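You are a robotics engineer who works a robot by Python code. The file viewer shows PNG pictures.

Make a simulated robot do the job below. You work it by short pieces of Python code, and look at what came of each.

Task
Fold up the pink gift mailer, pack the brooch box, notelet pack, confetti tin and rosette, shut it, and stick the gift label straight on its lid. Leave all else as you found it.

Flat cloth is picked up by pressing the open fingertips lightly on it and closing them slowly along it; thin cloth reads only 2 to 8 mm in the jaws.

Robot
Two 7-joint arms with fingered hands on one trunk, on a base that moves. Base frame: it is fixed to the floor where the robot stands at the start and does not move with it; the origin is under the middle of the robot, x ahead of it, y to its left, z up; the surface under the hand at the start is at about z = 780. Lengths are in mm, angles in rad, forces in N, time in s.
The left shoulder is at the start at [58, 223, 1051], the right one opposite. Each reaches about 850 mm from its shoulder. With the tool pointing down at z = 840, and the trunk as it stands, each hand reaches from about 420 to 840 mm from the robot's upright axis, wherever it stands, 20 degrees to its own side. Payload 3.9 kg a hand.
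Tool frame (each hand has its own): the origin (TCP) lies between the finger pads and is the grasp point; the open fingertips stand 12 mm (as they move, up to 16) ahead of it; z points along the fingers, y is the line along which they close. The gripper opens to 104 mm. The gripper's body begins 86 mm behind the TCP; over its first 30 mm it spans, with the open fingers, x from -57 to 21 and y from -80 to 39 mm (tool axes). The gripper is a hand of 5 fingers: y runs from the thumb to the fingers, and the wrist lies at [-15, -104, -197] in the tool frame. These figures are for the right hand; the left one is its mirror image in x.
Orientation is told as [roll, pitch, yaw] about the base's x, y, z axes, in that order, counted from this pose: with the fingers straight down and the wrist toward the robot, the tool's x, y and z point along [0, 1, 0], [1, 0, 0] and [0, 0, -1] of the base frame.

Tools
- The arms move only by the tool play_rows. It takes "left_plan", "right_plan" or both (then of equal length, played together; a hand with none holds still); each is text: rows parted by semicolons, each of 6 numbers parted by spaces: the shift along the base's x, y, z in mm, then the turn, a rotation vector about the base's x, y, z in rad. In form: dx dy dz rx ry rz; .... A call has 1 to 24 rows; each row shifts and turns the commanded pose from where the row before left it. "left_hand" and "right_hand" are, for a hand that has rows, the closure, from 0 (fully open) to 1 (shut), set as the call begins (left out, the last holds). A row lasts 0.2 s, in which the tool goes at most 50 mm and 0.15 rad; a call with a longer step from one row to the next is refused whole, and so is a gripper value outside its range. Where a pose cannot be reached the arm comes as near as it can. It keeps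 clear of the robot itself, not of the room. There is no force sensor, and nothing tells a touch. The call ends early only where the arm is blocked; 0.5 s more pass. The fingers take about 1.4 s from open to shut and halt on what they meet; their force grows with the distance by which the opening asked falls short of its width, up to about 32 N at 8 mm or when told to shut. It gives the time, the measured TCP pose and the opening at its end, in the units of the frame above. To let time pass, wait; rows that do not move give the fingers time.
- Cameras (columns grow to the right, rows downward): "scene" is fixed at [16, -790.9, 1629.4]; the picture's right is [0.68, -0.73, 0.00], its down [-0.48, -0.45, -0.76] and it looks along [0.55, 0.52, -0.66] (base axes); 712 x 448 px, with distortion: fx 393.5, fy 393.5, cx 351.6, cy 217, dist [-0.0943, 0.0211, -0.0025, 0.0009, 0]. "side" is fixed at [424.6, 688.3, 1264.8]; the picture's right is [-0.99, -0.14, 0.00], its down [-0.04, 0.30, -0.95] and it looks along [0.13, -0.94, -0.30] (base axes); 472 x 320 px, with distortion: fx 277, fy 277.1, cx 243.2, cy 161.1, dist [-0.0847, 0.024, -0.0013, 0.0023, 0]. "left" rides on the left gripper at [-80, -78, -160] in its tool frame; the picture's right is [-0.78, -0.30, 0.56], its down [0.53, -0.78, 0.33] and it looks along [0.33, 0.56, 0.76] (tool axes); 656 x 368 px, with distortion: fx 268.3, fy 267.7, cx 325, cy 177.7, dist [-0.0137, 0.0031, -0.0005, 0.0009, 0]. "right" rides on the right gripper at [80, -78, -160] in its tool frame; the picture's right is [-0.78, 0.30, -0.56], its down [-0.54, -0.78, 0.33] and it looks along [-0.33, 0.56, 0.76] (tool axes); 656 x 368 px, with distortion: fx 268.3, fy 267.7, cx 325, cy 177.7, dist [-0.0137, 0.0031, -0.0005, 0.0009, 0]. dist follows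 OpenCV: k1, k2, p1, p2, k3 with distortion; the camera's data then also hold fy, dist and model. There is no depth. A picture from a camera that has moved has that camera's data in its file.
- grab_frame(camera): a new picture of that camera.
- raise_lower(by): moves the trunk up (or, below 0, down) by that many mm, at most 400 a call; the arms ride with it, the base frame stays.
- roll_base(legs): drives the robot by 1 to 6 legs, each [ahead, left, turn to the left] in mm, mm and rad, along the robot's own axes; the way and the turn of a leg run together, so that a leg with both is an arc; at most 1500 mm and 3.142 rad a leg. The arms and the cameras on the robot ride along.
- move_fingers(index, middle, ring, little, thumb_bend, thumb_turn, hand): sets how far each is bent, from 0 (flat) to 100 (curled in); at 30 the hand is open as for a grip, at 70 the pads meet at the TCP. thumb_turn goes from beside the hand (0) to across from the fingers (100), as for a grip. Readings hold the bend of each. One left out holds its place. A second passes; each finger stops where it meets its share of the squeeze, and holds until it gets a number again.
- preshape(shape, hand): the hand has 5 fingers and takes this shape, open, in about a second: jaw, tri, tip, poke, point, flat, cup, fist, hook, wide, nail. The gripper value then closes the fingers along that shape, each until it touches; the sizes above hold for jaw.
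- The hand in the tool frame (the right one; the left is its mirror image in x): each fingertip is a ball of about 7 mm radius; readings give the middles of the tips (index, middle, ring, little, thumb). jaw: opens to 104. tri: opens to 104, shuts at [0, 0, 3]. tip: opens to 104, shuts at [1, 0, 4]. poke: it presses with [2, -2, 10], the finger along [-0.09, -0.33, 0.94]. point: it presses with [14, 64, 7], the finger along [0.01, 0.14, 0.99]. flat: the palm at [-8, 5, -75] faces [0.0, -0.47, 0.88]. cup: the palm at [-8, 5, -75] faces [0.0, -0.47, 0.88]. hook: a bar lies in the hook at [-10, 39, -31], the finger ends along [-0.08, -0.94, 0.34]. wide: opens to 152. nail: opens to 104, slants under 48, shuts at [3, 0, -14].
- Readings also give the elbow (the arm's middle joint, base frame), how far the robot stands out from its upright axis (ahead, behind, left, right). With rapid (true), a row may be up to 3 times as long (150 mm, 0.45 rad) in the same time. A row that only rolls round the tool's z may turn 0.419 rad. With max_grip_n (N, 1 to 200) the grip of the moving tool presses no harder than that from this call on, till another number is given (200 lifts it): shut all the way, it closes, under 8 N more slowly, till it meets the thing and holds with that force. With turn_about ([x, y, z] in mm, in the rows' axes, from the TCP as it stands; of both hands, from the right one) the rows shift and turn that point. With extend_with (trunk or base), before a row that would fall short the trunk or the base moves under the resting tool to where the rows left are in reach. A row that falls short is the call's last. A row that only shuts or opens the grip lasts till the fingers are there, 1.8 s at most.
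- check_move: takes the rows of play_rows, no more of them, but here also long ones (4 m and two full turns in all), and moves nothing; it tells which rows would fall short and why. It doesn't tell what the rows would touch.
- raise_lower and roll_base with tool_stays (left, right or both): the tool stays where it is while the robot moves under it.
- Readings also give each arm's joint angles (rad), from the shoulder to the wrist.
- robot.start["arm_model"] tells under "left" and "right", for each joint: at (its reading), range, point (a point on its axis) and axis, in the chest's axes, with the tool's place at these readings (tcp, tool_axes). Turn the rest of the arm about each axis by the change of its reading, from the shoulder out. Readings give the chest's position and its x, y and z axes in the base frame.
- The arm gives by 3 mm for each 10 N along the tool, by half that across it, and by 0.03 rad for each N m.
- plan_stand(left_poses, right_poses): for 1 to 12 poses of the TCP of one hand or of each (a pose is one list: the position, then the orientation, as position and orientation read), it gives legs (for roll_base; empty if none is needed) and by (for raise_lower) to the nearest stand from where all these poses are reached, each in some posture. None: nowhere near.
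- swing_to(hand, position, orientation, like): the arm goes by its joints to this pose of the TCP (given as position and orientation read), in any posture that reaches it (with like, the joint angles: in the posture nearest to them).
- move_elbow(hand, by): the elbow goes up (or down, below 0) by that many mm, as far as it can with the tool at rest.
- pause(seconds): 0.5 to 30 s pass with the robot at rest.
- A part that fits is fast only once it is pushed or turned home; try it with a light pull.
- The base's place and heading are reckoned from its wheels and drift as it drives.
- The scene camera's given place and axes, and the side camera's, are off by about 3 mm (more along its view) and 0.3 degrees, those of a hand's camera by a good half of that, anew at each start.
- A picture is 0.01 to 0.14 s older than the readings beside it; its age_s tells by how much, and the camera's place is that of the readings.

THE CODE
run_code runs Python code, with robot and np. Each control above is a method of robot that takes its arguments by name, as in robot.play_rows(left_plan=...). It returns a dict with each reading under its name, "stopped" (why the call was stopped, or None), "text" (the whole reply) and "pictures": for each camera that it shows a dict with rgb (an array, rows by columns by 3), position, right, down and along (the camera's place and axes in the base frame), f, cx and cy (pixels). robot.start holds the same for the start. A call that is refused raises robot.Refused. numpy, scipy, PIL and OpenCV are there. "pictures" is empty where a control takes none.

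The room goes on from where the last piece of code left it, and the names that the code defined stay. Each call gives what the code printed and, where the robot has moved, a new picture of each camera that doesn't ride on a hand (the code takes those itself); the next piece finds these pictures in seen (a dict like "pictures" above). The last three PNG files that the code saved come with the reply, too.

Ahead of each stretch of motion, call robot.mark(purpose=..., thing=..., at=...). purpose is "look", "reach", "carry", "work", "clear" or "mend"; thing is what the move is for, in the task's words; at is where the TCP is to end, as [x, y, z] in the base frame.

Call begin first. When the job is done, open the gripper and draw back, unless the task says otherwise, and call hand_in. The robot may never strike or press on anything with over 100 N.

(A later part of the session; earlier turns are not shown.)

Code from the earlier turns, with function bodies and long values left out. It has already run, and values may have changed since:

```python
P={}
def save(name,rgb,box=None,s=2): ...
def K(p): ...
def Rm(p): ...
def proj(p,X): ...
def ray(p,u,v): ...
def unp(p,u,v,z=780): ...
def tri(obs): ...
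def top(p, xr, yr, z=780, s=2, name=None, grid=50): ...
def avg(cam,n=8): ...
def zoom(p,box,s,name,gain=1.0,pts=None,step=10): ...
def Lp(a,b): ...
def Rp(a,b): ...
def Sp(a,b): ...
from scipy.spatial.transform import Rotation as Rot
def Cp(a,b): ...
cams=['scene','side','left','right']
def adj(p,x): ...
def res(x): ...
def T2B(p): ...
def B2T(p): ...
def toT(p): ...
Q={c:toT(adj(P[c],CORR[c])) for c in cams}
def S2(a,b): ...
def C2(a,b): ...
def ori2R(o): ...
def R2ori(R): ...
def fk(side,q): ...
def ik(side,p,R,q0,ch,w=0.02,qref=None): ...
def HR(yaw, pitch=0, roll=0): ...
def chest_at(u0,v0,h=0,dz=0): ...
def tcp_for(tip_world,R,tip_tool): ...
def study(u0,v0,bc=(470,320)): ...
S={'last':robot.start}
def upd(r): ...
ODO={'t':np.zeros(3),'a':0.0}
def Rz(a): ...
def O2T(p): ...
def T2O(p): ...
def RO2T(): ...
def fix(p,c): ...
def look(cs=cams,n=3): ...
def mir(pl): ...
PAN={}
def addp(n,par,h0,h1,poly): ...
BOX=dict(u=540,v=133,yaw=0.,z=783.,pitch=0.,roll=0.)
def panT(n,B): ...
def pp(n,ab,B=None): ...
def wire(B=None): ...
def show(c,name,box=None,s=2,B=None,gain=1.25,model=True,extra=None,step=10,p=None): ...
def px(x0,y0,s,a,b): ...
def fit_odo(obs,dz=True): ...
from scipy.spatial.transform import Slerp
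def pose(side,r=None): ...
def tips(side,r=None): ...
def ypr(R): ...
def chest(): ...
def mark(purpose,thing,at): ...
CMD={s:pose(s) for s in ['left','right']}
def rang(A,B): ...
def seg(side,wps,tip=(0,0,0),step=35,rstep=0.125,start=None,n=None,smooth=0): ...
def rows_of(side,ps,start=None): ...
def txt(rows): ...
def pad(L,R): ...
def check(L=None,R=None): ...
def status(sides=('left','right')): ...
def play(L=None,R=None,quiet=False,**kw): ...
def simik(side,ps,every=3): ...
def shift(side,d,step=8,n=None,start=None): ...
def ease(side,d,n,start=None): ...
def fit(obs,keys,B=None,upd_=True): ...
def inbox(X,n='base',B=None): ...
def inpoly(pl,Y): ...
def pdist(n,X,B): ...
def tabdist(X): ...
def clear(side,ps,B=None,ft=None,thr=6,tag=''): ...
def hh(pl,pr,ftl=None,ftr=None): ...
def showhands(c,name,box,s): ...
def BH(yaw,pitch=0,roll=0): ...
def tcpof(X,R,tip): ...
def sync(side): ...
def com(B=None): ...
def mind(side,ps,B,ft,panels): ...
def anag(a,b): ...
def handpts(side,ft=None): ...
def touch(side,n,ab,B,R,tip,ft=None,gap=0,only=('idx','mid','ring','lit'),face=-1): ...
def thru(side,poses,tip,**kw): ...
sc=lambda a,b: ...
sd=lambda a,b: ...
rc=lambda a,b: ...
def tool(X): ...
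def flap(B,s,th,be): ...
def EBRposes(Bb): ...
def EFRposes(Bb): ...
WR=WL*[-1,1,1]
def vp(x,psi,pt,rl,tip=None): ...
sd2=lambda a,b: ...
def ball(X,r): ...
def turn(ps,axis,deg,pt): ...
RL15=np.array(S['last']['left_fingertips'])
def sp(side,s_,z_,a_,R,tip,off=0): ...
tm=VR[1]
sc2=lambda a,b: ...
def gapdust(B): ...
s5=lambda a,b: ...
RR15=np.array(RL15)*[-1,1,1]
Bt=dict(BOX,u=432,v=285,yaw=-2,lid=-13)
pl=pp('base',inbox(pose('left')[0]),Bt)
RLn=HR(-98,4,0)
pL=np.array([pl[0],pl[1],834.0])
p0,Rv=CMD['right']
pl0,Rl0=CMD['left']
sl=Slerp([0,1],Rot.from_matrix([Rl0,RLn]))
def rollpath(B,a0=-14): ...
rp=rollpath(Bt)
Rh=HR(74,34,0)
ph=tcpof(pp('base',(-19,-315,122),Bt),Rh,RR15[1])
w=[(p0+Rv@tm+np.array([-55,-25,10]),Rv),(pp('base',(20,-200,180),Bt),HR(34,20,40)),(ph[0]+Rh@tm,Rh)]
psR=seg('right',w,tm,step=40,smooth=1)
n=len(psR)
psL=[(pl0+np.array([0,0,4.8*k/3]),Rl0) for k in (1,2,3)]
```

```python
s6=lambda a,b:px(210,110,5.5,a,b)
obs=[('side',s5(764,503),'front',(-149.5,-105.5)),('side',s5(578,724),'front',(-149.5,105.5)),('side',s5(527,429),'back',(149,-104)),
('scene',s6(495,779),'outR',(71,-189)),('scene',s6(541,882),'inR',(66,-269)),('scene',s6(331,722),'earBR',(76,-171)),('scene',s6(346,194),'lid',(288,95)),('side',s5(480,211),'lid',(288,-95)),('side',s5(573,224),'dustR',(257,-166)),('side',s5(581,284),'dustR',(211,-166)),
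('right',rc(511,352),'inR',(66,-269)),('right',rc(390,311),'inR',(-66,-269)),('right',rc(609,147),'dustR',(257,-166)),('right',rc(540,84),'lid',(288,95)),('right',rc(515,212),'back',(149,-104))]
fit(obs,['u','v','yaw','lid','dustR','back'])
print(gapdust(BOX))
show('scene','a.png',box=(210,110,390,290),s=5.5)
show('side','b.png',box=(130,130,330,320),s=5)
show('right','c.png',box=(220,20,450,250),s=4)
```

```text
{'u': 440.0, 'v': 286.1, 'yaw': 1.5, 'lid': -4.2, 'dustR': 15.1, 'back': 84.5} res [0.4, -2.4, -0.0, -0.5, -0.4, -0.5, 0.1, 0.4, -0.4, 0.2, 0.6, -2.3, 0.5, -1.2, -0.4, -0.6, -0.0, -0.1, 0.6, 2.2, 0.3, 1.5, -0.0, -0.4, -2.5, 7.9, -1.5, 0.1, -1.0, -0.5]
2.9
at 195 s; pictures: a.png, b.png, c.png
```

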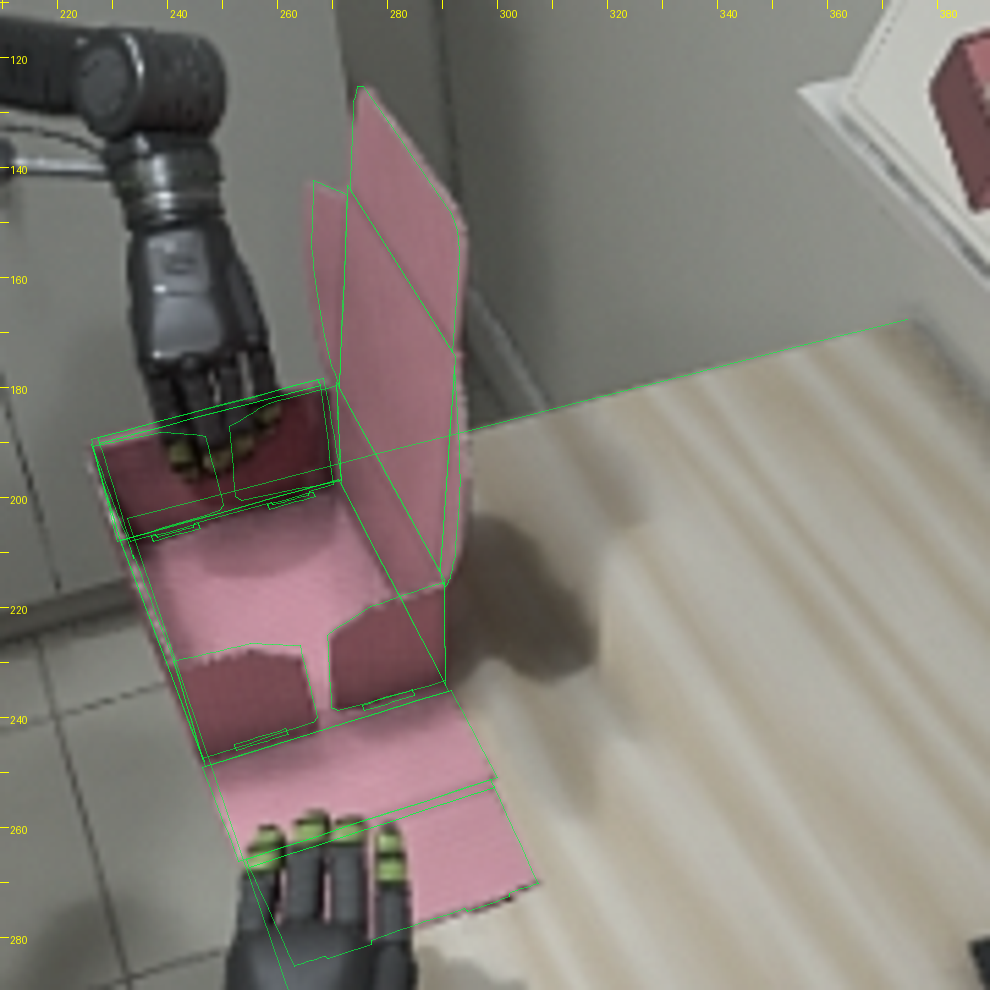

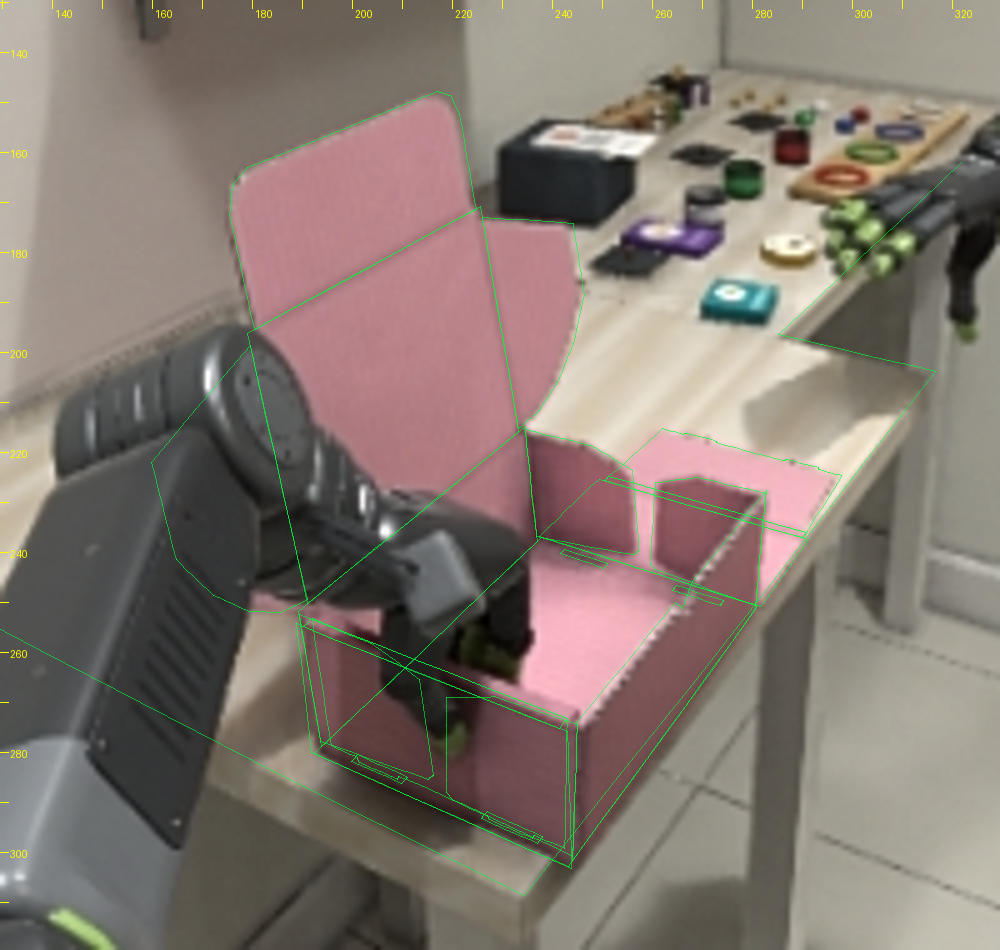

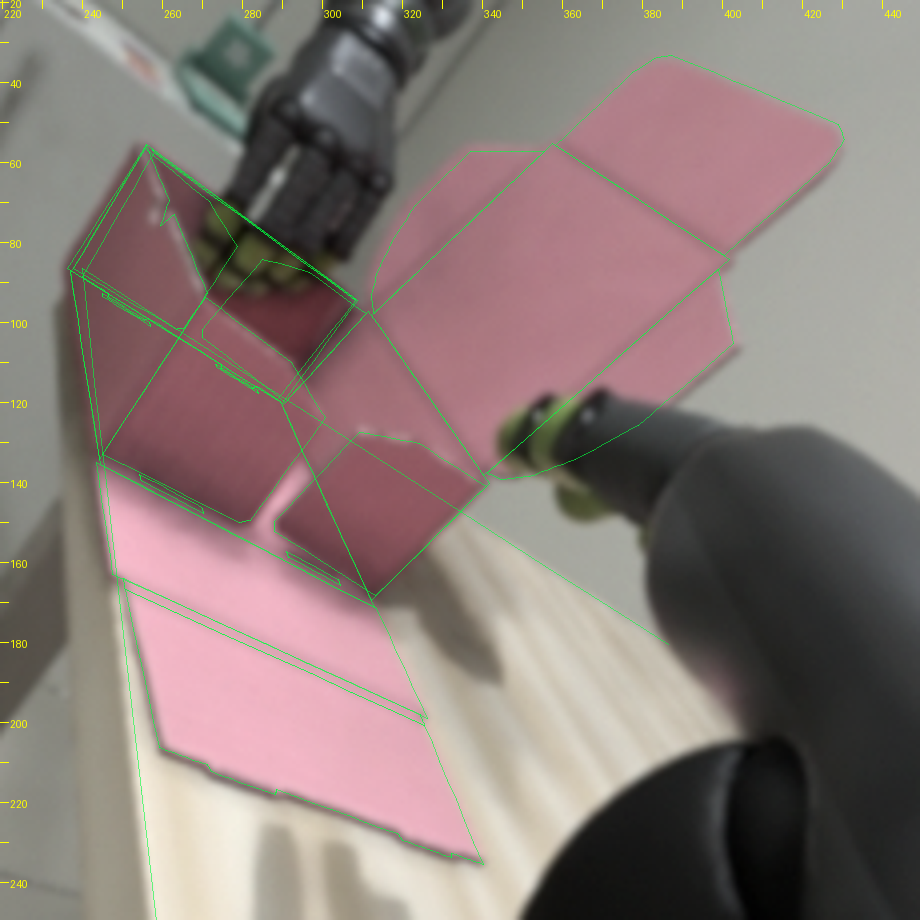

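```python
print(ODO)
Lp=pose('left')[0]
mark('carry','pink gift mailer (slide it to the table end)',Lp+np.array([-14,-248,0]))
r=upd(robot.roll_base(legs=[[-14,-248,0]])); print(r['text'])
for s_ in ('left','right'): print(CMD[s_][0],pose(s_)[0])
look()
BOX.update(u=426,v=38)
show('scene','a.png',box=(230,160,410,360),s=5)
show('side','b.png',box=(180,130,340,280),s=6)
show('right','c.png',s=1.5)
```

```text
{'t': array([-2.89879976, -5.84508272,  0.        ]), 'a': np.float64(-0.008930537878236612)}
clock: 197.7
left_position: [437.1, -22.6, 834.5]
left_orientation: [0.0, -0.072, -2.094]
left_finger_gap: 2.8
left_shape: wide
left_bend: [69.0, 69.0, 70.0, 71.0, 67.0, 100.0]
left_fingertips: [[-5.0, 9.4, 3.9], [11.1, 8.0, 4.1], [26.8, 8.2, -0.1], [42.3, 5.6, -13.2], [0.3, -8.7, 2.3]]
left_joint angles: [1.452, 0.691, -1.272, 1.761, 1.841, -1.166, -0.74]
left_elbow: [441.2, 366.5, 983.6]
right_position: [209.2, -448.6, 857.7]
right_orientation: [-0.001, -0.595, 0.901]
right_finger_gap: 154.7
right_shape: fingers
right_bend: [11.0, 11.0, 12.0, 1.0, 0.0, 100.0]
right_fingertips: [[10.6, 84.8, -12.0], [-11.2, 90.7, -5.8], [-27.8, 83.7, -16.6], [-45.0, 76.3, -35.3], [2.2, -84.6, -15.6]]
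right_joint angles: [0.237, 1.119, 0.243, 1.386, 2.304, -1.634, -1.384]
right_elbow: [-123.3, -409.8, 914.9]
trunk travel left (down, up): [-176.0, 216.0]
robot x, y, heading: [-6.6, 100.6, -0.394]
stands out: [541.0, 424.0, 489.0, 674.0]
chest position: [12.1, 93.8, 1058.6]
chest axes: [[0.911, -0.3773, -0.1667], [0.3829, 0.9238, 0.0016], [0.1534, -0.0653, 0.986]]
[420.78239758 390.38384019 834.        ] [407.39476255 144.93724344 834.5       ]
[373.25606897 -90.99427979 855.93211842] [ 359.76773199 -335.83929088  857.7       ]
at 198 s; pictures: scene, side, a.png, b.png, c.png
```

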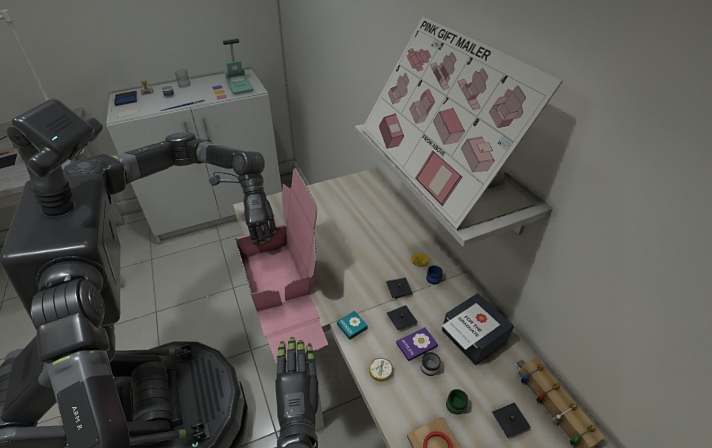

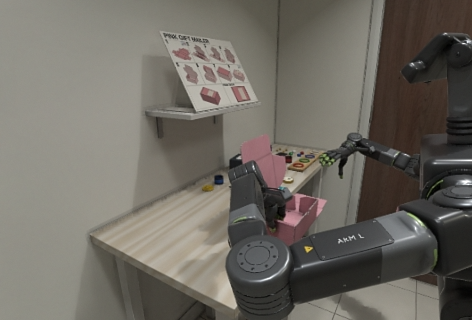

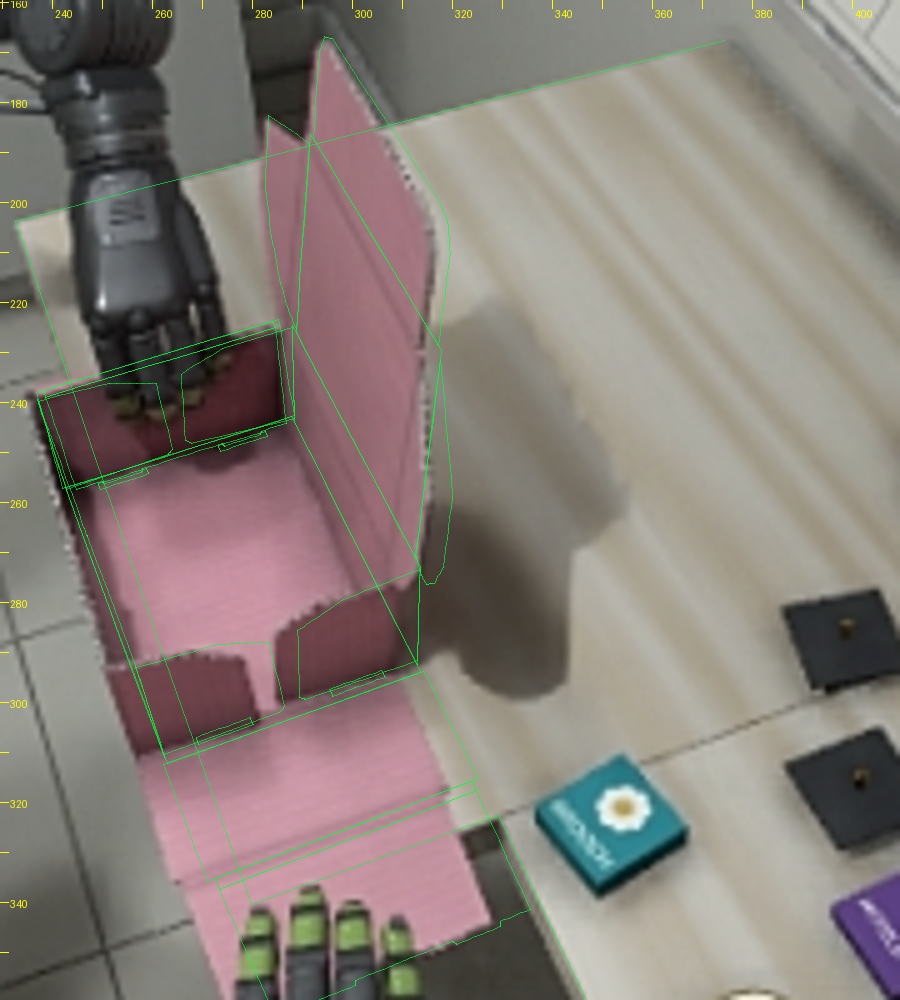

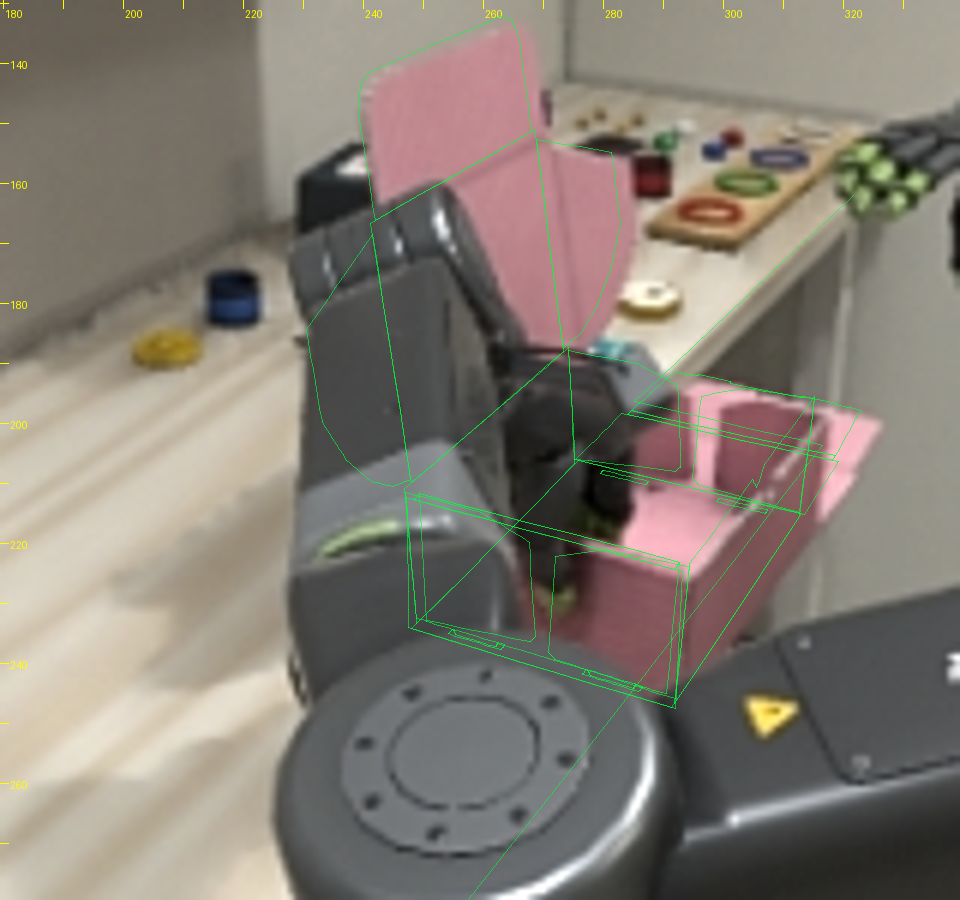

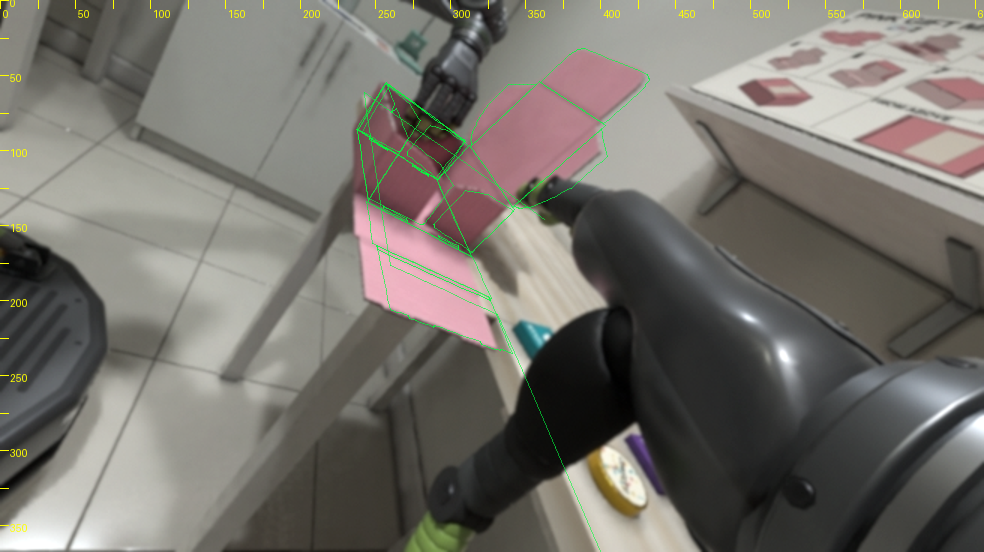

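```python
s7=lambda a,b:px(230,160,5,a,b); s8=lambda a,b:px(180,130,6,a,b)
obs=[('scene',s7(492,925),'inR',(66,-269)),('scene',s7(452,795),'outR',(71,-189)),('scene',s7(171,882),'outR',(-73,-187)),('scene',s7(137,755),'base',(-71.3,-109.5)),('scene',s7(105,668),'front',(-149.5,-105.5)),('scene',s7(28,392),'front',(-149.5,106)),('scene',s7(266,118),'dustL',(257,166)),
('side',s8(881,421),'inR',(-66,-269)),('side',s8(688,566),'front',(-149.5,105.5)),('side',s8(828,416),'front',(-149.5,-105.5))]
fit(obs,['u','v','yaw'])
show('right','c.png',box=(220,20,450,250),s=4,model=False)
show('left','b.png',s=1.5)
show('scene','a.png',box=(230,160,410,360),s=5)
```

```text
{'u': 418.1, 'v': 41.6, 'yaw': -1.1} res [0.0, -0.4, -1.0, -0.4, 0.2, -0.0, 0.6, 1.4, 0.5, -0.8, 0.3, 0.1, 0.5, -0.3, 1.1, -0.1, 0.5, 1.0, 0.8, -1.7]
at 198 s; pictures: c.png, b.png, a.png
```

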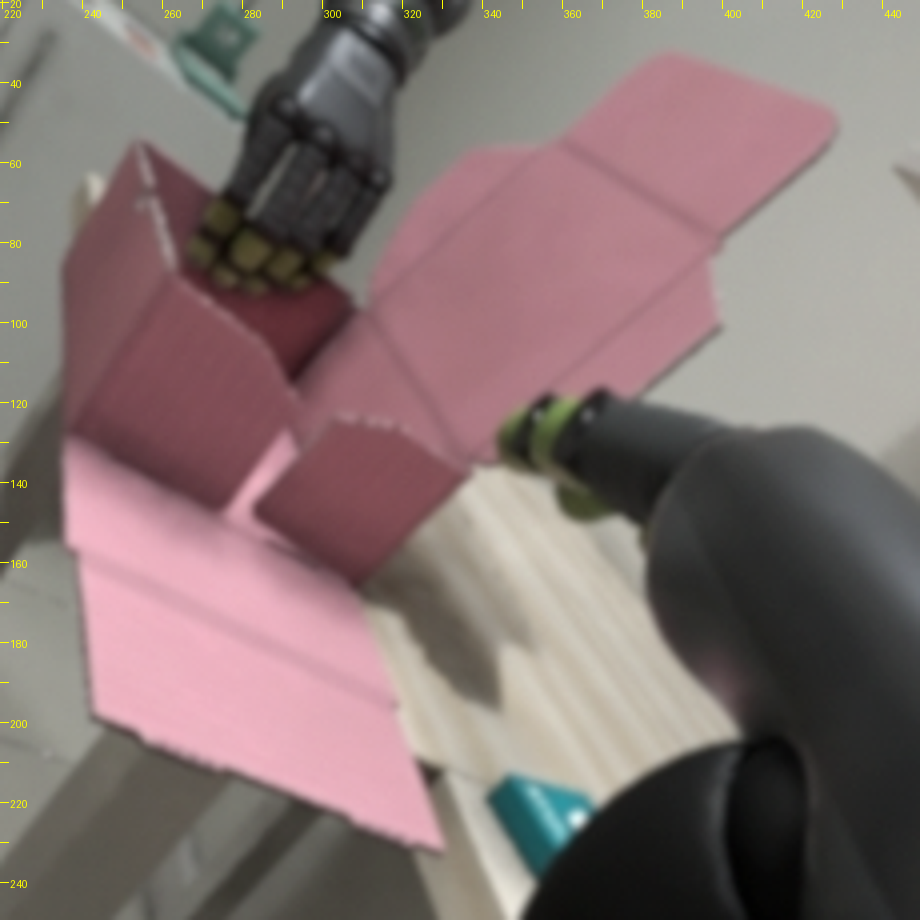

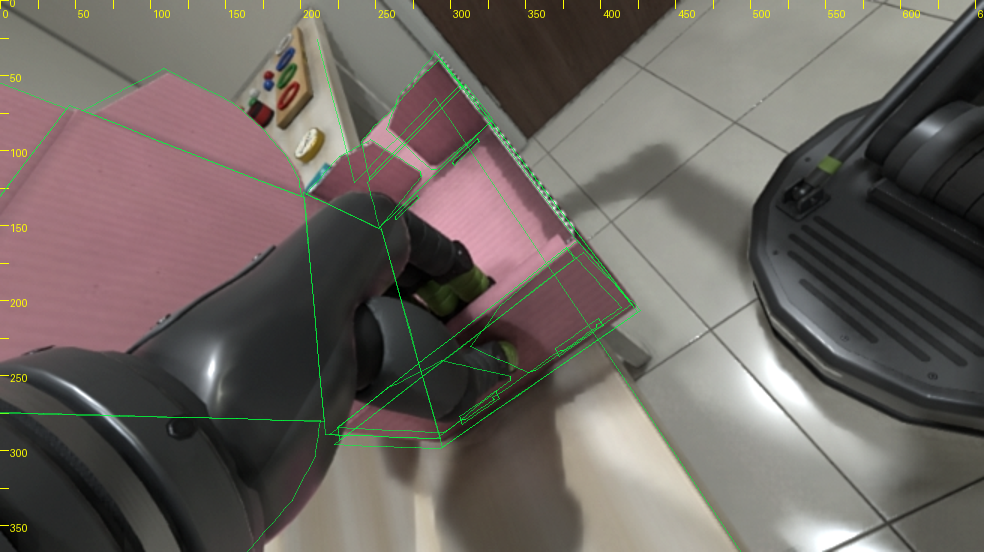

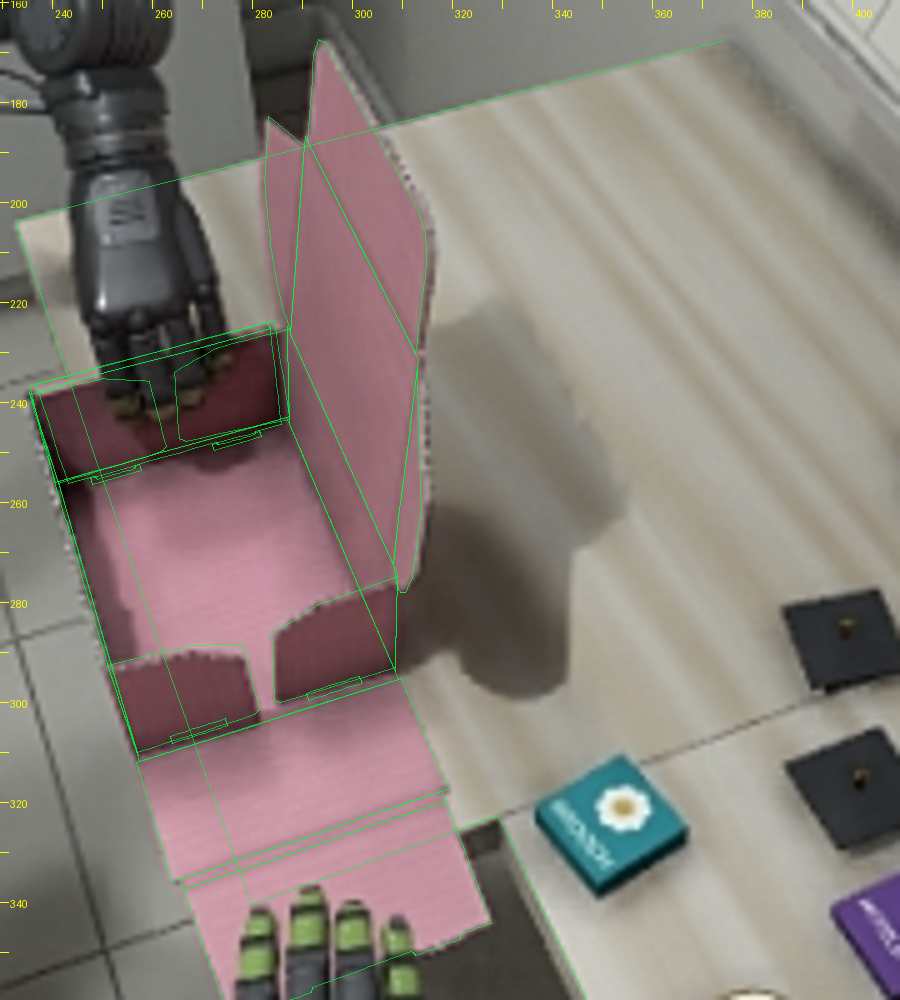

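```python
r4=lambda a,b:px(220,20,4,a,b)
ob=[('right',r4(443,850),pp('inR',(66,-269))),('right',r4(93,714),pp('inR',(-66,-269))),('right',r4(66,547),pp('outR',(-73,-187))),('right',r4(140,141),pp('front',(-149.5,106))),('right',r4(362,587),pp('base',(71.3,-106))),('right',r4(471,468),pp('back',(149,-104))),('right',r4(564,141),pp('lid',(288,95))),
('left',rc(437,58),pp('front',(-149.5,-105.5))),('left',rc(634,307),pp('front',(-149.5,105.5))),('left',rc(165,70),pp('dustR',(257,-166)))]
fit_odo(ob)
def resync(side,err):
    p,R=pose(side); CMD[side]=(p-np.array(err,float),R)
resync('left',(0.9,0.8,0.6)); resync('right',(-1.6,0.9,2.0))
status()
print(inbox(pose('left')[0]))
# sweep vs dust flap
def sweepgap(B):
    P_=PAN['dustR']['poly']; E=np.vstack([np.linspace(P_[i],P_[i+1],8) for i in range(5)]); X=np.array([pp('dustR',(*e[:2],1.4),B) for e in E]); out=[]
    for th,be in [(45,10),(55,14),(65,18),(75,22),(85,26),(88,45),(88,70)]:
        d,Y=pdist('inR',X,flap(B,'R',th,be)); out.append(round(float(d.min()),1))
    return out
print(sweepgap(BOX))
```

```text
{'t': array([ -3.87214583, -30.1053981 ,   7.23290431]), 'a': np.float64(-0.014980966162535669)} [ -5.8  -9.6  -1.  -10.   -0.4  -6.3  -1.2  -1.1  -5.9  -3.5  -5.   -2.9
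  -7.7  -0.8   7.1   9.9 -13.9 -10.9   1.7  14.5   2.4]
left tcp [405.8 121.2 841.7] [-97.8   4.1   0. ] err [0.9 0.8 0.6] [0. 0. 0.] q [ 1.45  0.69 -1.27  1.76  1.84 -1.17 -0.74] gap 2.8 bend [69.0, 69.0, 70.0, 71.0, 67.0, 100.0]
   tips [[399.6, 112.3, 838.5], [415.7, 111.5, 838.2], [431.3, 109.5, 842.4], [447.1, 110.9, 855.3], [407.3, 129.6, 838.8]]
right tcp [ 355.3 -359.3  864.9] [73.8 34.1 -0.1] err [-1.6  0.9  2. ] [0. 0. 0.] q [ 0.24  1.12  0.24  1.39  2.3  -1.63 -1.38] gap 154.7 bend [11.0, 11.0, 12.0, 1.0, 0.0, 100.0]
   tips [[362.9, -295.3, 922.4], [386.1, -293.4, 920.6], [398.7, -309.4, 925.6], [410.6, -330.2, 937.0], [331.1, -434.3, 830.4]]
[-13.80351399  79.37113815  58.73290431]
[48.1, 20.5, 2.2, 3.0, 4.9, 5.6, 5.9]
at 198 s; pictures: none, as the robot has not moved
```

```python
ODO['t']=np.array([-2.89879976,-5.84508272,0.]); ODO['a']=-0.008930537878236612
for c in cams: Q[c]=fix(P[c],c)
for c,uv,X in ob: print(c,np.round(uv,1),(proj(Q[c],X)[0]-uv).round(1))
print(BOX)
```

```text
right [330.2 232. ] [ 0.4 -1.2]
right [242.8 198. ] [ 0.2 -2.6]
right [236.  156.2] [ 0.6 -2.4]
right [254.5  54.8] [ 0.9 -1.9]
right [310.  166.2] [-1.9  0.3]
right [337.2 136.5] [ 0.6 -0.4]
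right [360.5  54.8] [-2.1 -1.4]
left [290.8  38.2] [-1.7 -4.6]
left [422.2 204.2] [-38.9 -45.5]
left [109.5  46.2] [-0.8 -0.9]
{'u': 418.1, 'v': 41.6, 'yaw': -1.1, 'z': 783.0, 'pitch': 0, 'roll': 0, 'front': 88.1, 'back': 84.5, 'lid': -4.2, 'tuck': 0.0, 'earFL': 90, 'earBL': 90, 'dustL': 0, 'outL': 88, 'spL': 90, 'inL': 90, 'earFR': 89.1, 'earBR': 86.6, 'dustR': 15.1, 'outR': 0.0, 'spR': 0.0, 'inR': 0.0}
at 198 s; pictures: none, as the robot has not moved
```

```python
ob=[o for i,o in enumerate(ob) if i!=8]
fit_odo(ob,dz=False)
resync('left',(0.9,0.8,0.6)); resync('right',(-1.6,0.9,2.0))
status()
print(inbox(pose('left')[0]))
print(sweepgap(BOX), sweepgap(dict(BOX,dustR=12)))
show('right','c.png',box=(220,20,450,250),s=4)
show('left','b.png',box=(30,0,450,310),s=2.4)
```

```text
{'t': array([-6.11784791e+00, -4.54556142e+00,  1.02480587e-03]), 'a': np.float64(-0.002897219553867095)} [ 0.9 -0.4  0.6 -2.2  1.3 -1.9  2.  -1.  -1.1  1.   1.4  0.3 -1.1 -0.5
 -2.7 -3.8 -1.1 -0.7  0.1]
left tcp [404.8 145.7 834.5] [-97.1   4.1   0. ] err [0.9 0.8 0.6] [0. 0. 0.] q [ 1.45  0.69 -1.27  1.76  1.84 -1.17 -0.74] gap 2.8 bend [69.0, 69.0, 70.0, 71.0, 67.0, 100.0]
   tips [[398.6, 136.7, 831.3], [414.8, 136.1, 831.0], [430.4, 134.3, 835.2], [446.2, 135.8, 848.1], [406.1, 154.1, 831.6]]
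right tcp [ 360.1 -335.4  857.7] [74.5 34.1 -0.1] err [-1.6  0.9  2. ] [0. 0. 0.] q [ 0.24  1.12  0.24  1.39  2.3  -1.63 -1.38] gap 154.7 bend [11.0, 11.0, 12.0, 1.0, 0.0, 100.0]
   tips [[366.8, -271.3, 915.2], [390.1, -269.1, 913.4], [402.9, -285.0, 918.4], [415.0, -305.6, 929.7], [336.8, -410.7, 823.2]]
[-15.31999208 103.82237487  51.50102481]
[48.1, 20.5, 2.2, 3.0, 4.9, 5.6, 5.9] [47.4, 20.5, 5.0, 4.7, 5.8, 6.4, 6.6]
at 198 s; pictures: c.png, b.png
```

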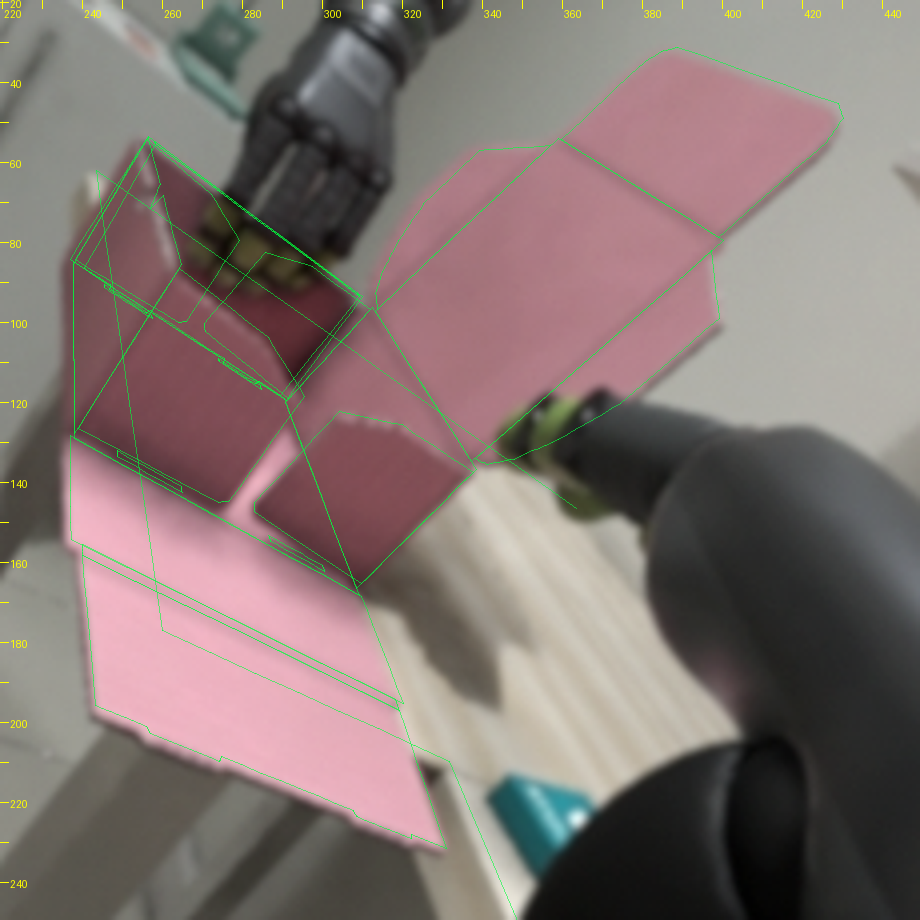

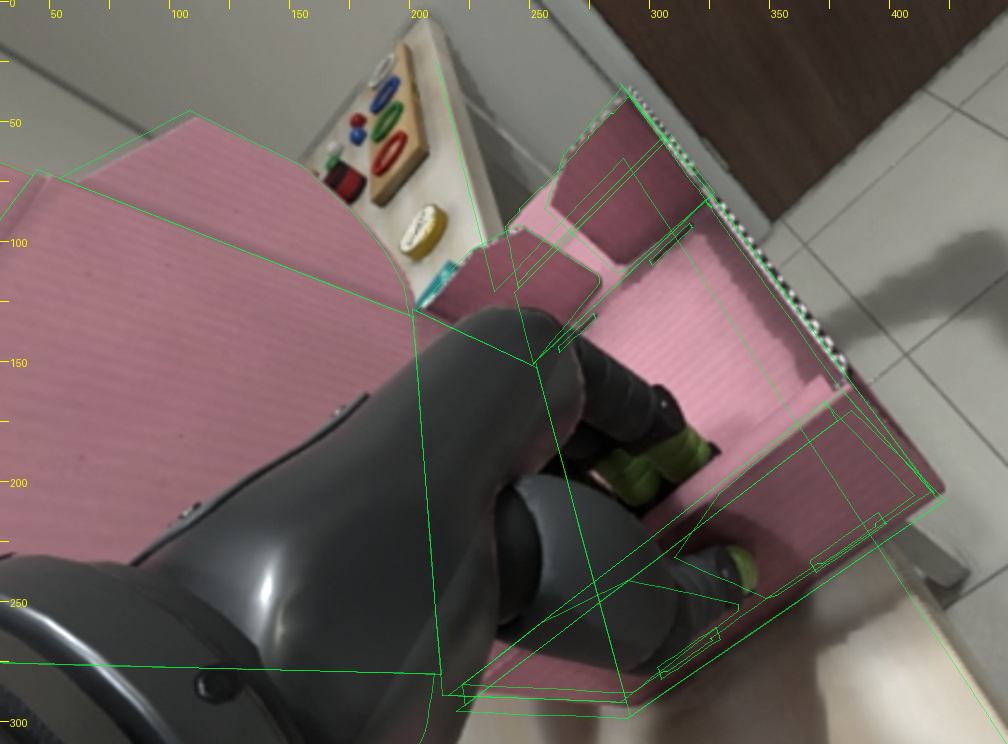

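```python
mark('reach','pink gift mailer right side flap',pp('base',(-25,-300,-60)))
upd(robot.move_fingers(index=15,middle=15,ring=15,little=15,thumb_bend=70,thumb_turn=100,hand='right'))
ftR=np.array(S['last']['right_fingertips']); print(ftR)
tmid=RR15[1]
def rp_(s,z,p,h=90,a0=-12): return tcpof(pp('base',(a0,-(109.5-s),z)),BH(h,p,0),tmid)
A=[rp_(-196,40,38,76),rp_(-182,-14,42,77),rp_(-152,-30,44,78),rp_(-128,-22,44,80)]
Bq=[rp_(-122,4,41,82),rp_(-115,32,37,84),rp_(-102,62,33,87),rp_(-84,85,30,89),rp_(-69,98,28,90)]
psA=thru('right',A,tmid,step=32,smooth=0.6); psB=thru('right',Bq,tmid,start=psA[-1],step=18,smooth=0.5)
print(len(psA),len(psB))
for k,p in enumerate(psA): clear('right',p,thr=14,tag=k)
for k,p in enumerate(psB):
    for th in np.arange(0,90,1.):
        Bk=flap(BOX,'R',th,th*0.2); H,r_,nm=handpts('right'); d,Y=pdist('inR',H@p[1].T+p[0],Bk)
        X=inbox(p[0]+p[1]@tmid,'inR',Bk)
        if (d-r_-1.3).min()>0 and X[2]<0: break
    clear('right',p,Bk,thr=8,tag='B%d th %d'%(k,th))
check(R=psA+psB); simik('right',psA+psB)
```

```text
[[  9.   80.2  -7.8]
 [-11.1  84.9  -2.5]
 [-29.5  79.7  -9.1]
 [-47.5  68.5 -27.3]
 [ -3.  -18.2   4.5]]
7 8
0 | 
1 | 
2 | 
3 | 
4 | inR:idxTIP 12o
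5 | inR:midD 10o
6 | inR:midP -6o
B0 th 9 | inR:midP 2o
B1 th 15 | inR:midP 2o
B2 th 21 | inR:midP 1o
B3 th 27 | inR:midP 1o
B4 th 34 | inR:midTIP 3o
B5 th 41 | inR:midTIP 1o
B6 th 49 | inR:midTIP 2o
B7 th 56 | inR:midTIP 1o
every row is in reach
right fingertips at the last pose, as now bent (base frame): [[304.0, -277.0, 887.0], [325.0, -279.0, 885.0], [340.0, -293.0, 888.0], [348.0, -318.0, 898.0], [282.0, -355.0, 830.0]]
0 [ 0.27  1.06  0.18  1.31  2.27 -1.65 -1.46] 0.0 elbow [  45. -420.  899.] wrist [ 327. -528.  926.]
3 [ 0.34  0.9   0.06  1.11  2.2  -1.68 -1.67] 0.0 elbow [  64. -390.  857.] wrist [ 337. -517.  821.]
6 [ 0.36  0.77 -0.01  1.12  2.17 -1.65 -1.72] 0.0 elbow [  73. -361.  826.] wrist [ 354. -461.  770.]
9 [ 0.39  0.87 -0.02  1.32  2.15 -1.63 -1.54] 0.0 elbow [  76. -382.  850.] wrist [ 372. -449.  850.]
12 [ 0.51  0.92 -0.08  1.45  2.12 -1.64 -1.37] 0.0 elbow [  95. -393.  873.] wrist [ 392. -422.  924.]
14 [ 0.6   0.93 -0.13  1.54  2.09 -1.64 -1.26] 0.0 elbow [ 110. -394.  882.] wrist [ 402. -394.  964.]
at 199 s; pictures: scene, side
```

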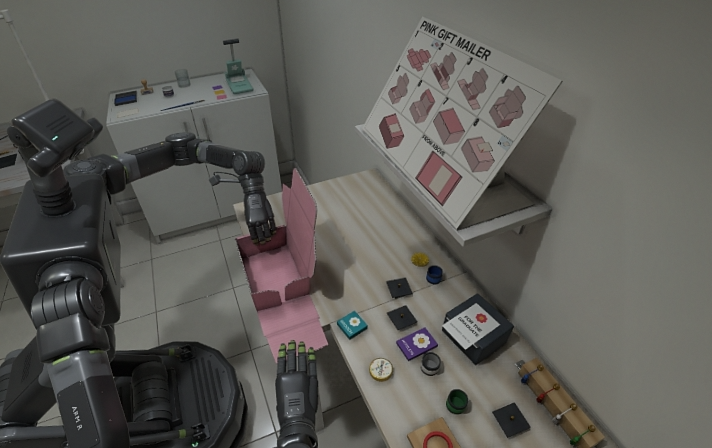

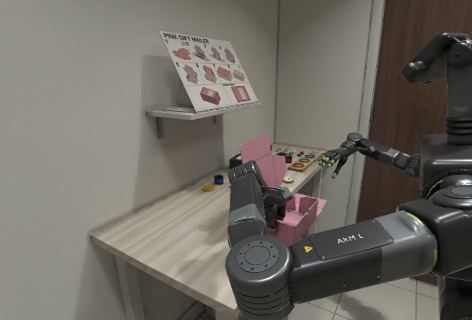

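```python
ps=psA+psB
mark('work','pink gift mailer right side wall (raise)',ps[-1][0])
psL=ease('left',(0,0,-5.5),4)
play(psL,ps)
look()
Bk=flap(BOX,'R',55,14)
show('scene','a.png',box=(230,160,410,360),s=5,B=Bk)
show('left','b.png',box=(30,0,450,310),s=2.4,B=Bk)
show('right','c.png',s=1.5,B=Bk)
```

```text
left tcp [404.4 146.3 833.8] [-97.    4.2   0.2] err [0.5 1.4 5.4] [-0.1 -0.2  0.2] q [ 1.45  0.69 -1.27  1.76  1.84 -1.16 -0.74] gap 3.1 bend [70.0, 70.0, 71.0, 72.0, 67.0, 100.0]
   tips [[397.1, 139.5, 831.1], [414.7, 138.1, 829.6], [430.9, 137.0, 835.5], [444.8, 137.0, 848.2], [405.7, 156.1, 831.2]]
right tcp [ 388.4 -206.3  842.2] [88.8 28.  -0.3] err [-2.3  2.2  3. ] [-0.  -0.3 -0.2] q [ 0.59  0.93 -0.12  1.57  2.08 -1.62 -1.23] gap 84.1 bend [15.0, 17.0, 15.0, 16.0, 80.0, 100.0]
   tips [[380.7, -139.0, 886.6], [400.5, -135.9, 882.2], [419.2, -140.9, 887.8], [436.7, -159.7, 898.7], [391.2, -220.4, 829.7]]
at 203 s; pictures: scene, side, a.png, b.png, c.png
```

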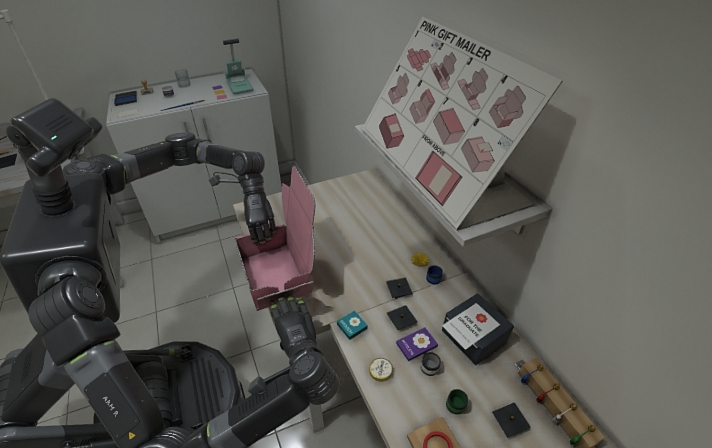

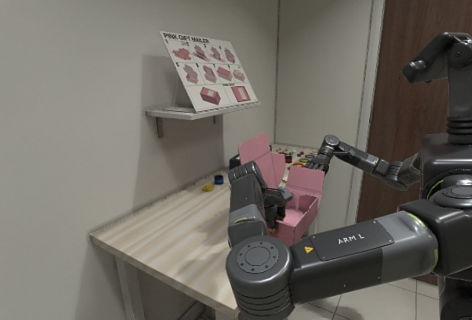

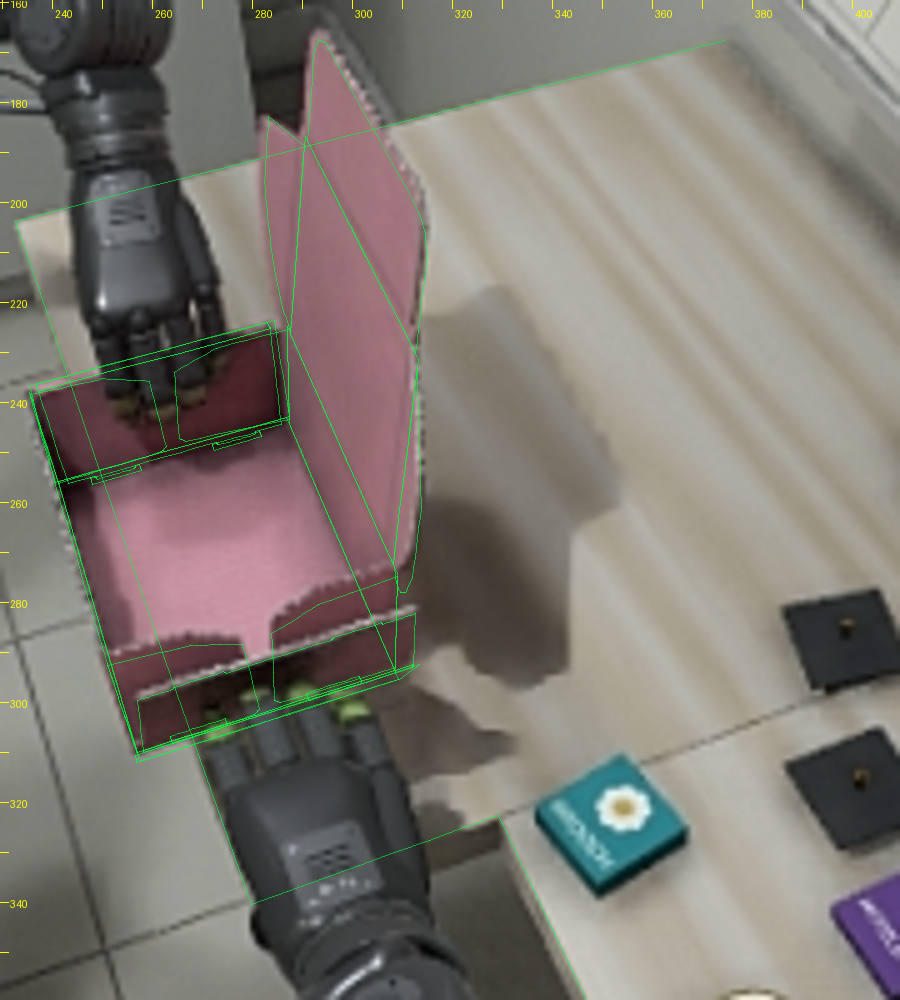

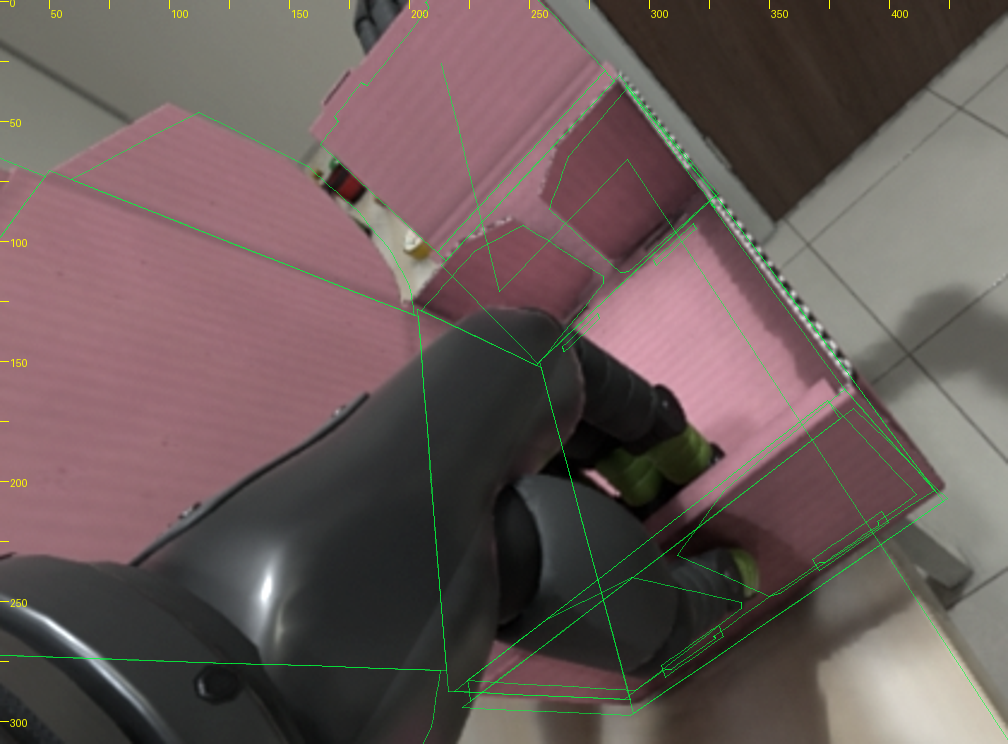

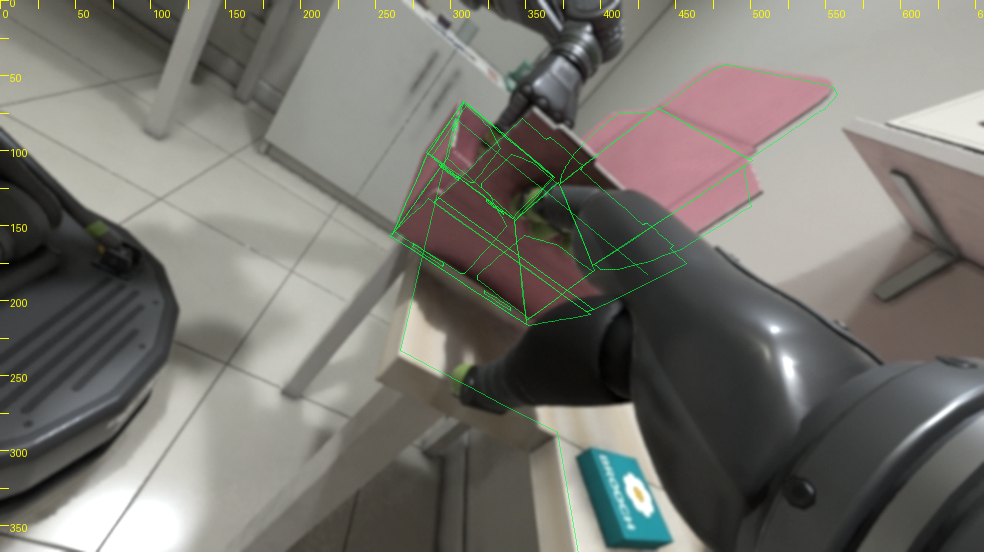

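```python
r=S['last']
print(r['right_fingertips'],r['right_bend'],r['right_shape'])
show('left','b.png',box=(130,0,300,150),s=6,model=False)
```

```text
[[9.0, 80.2, -7.8], [-10.7, 81.2, -2.1], [-29.5, 79.7, -9.1], [-47.5, 68.5, -27.3], [-3.0, -18.2, 4.5]] [15.0, 17.0, 15.0, 16.0, 80.0, 100.0] fingers
at 203 s; pictures: b.png
```

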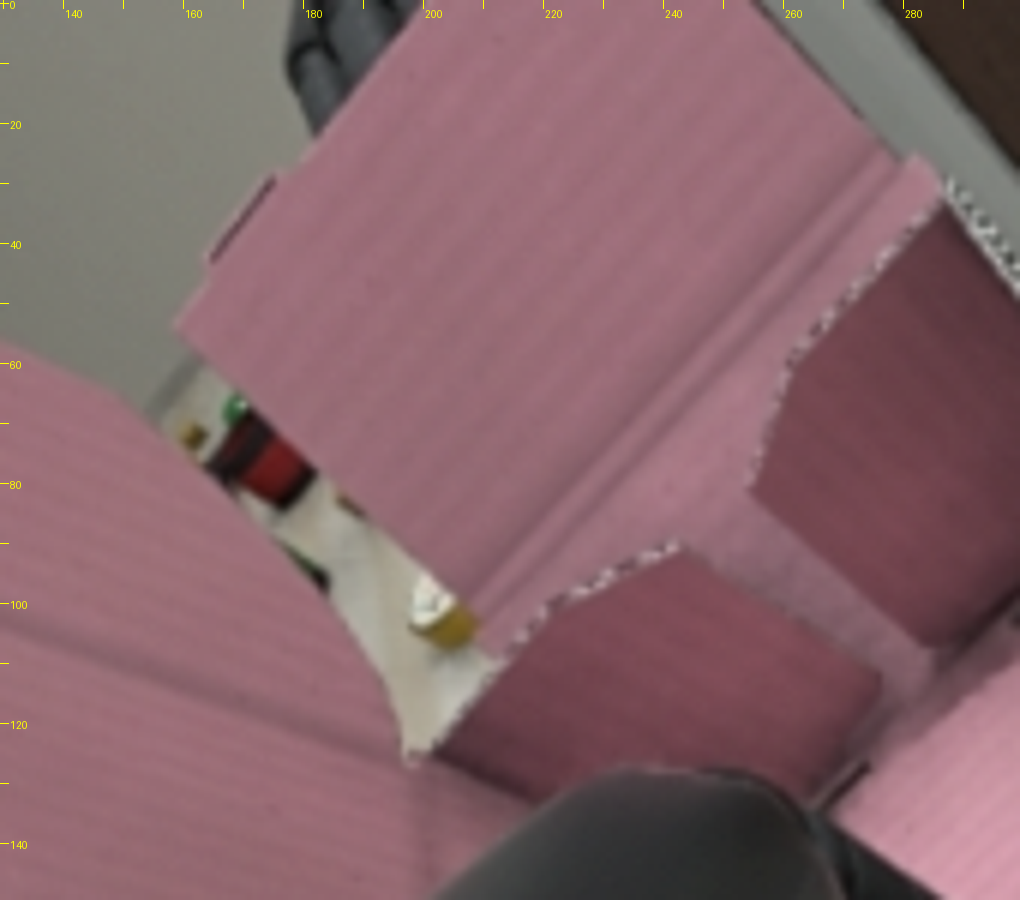

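```python
r=upd(robot.move_fingers(thumb_bend=70,hand='right'))
print(r['right_fingertips'],r['right_bend'],r['right_shape'], r.get('stopped'))
```

```text
[[9.0, 80.2, -7.8], [-19.3, 83.2, -2.6], [-29.5, 79.7, -9.1], [-47.5, 68.5, -27.3], [-1.0, -18.7, 6.1]] [15.0, 16.0, 15.0, 16.0, 79.0, 100.0] fingers None
at 204 s; pictures: scene, side
```

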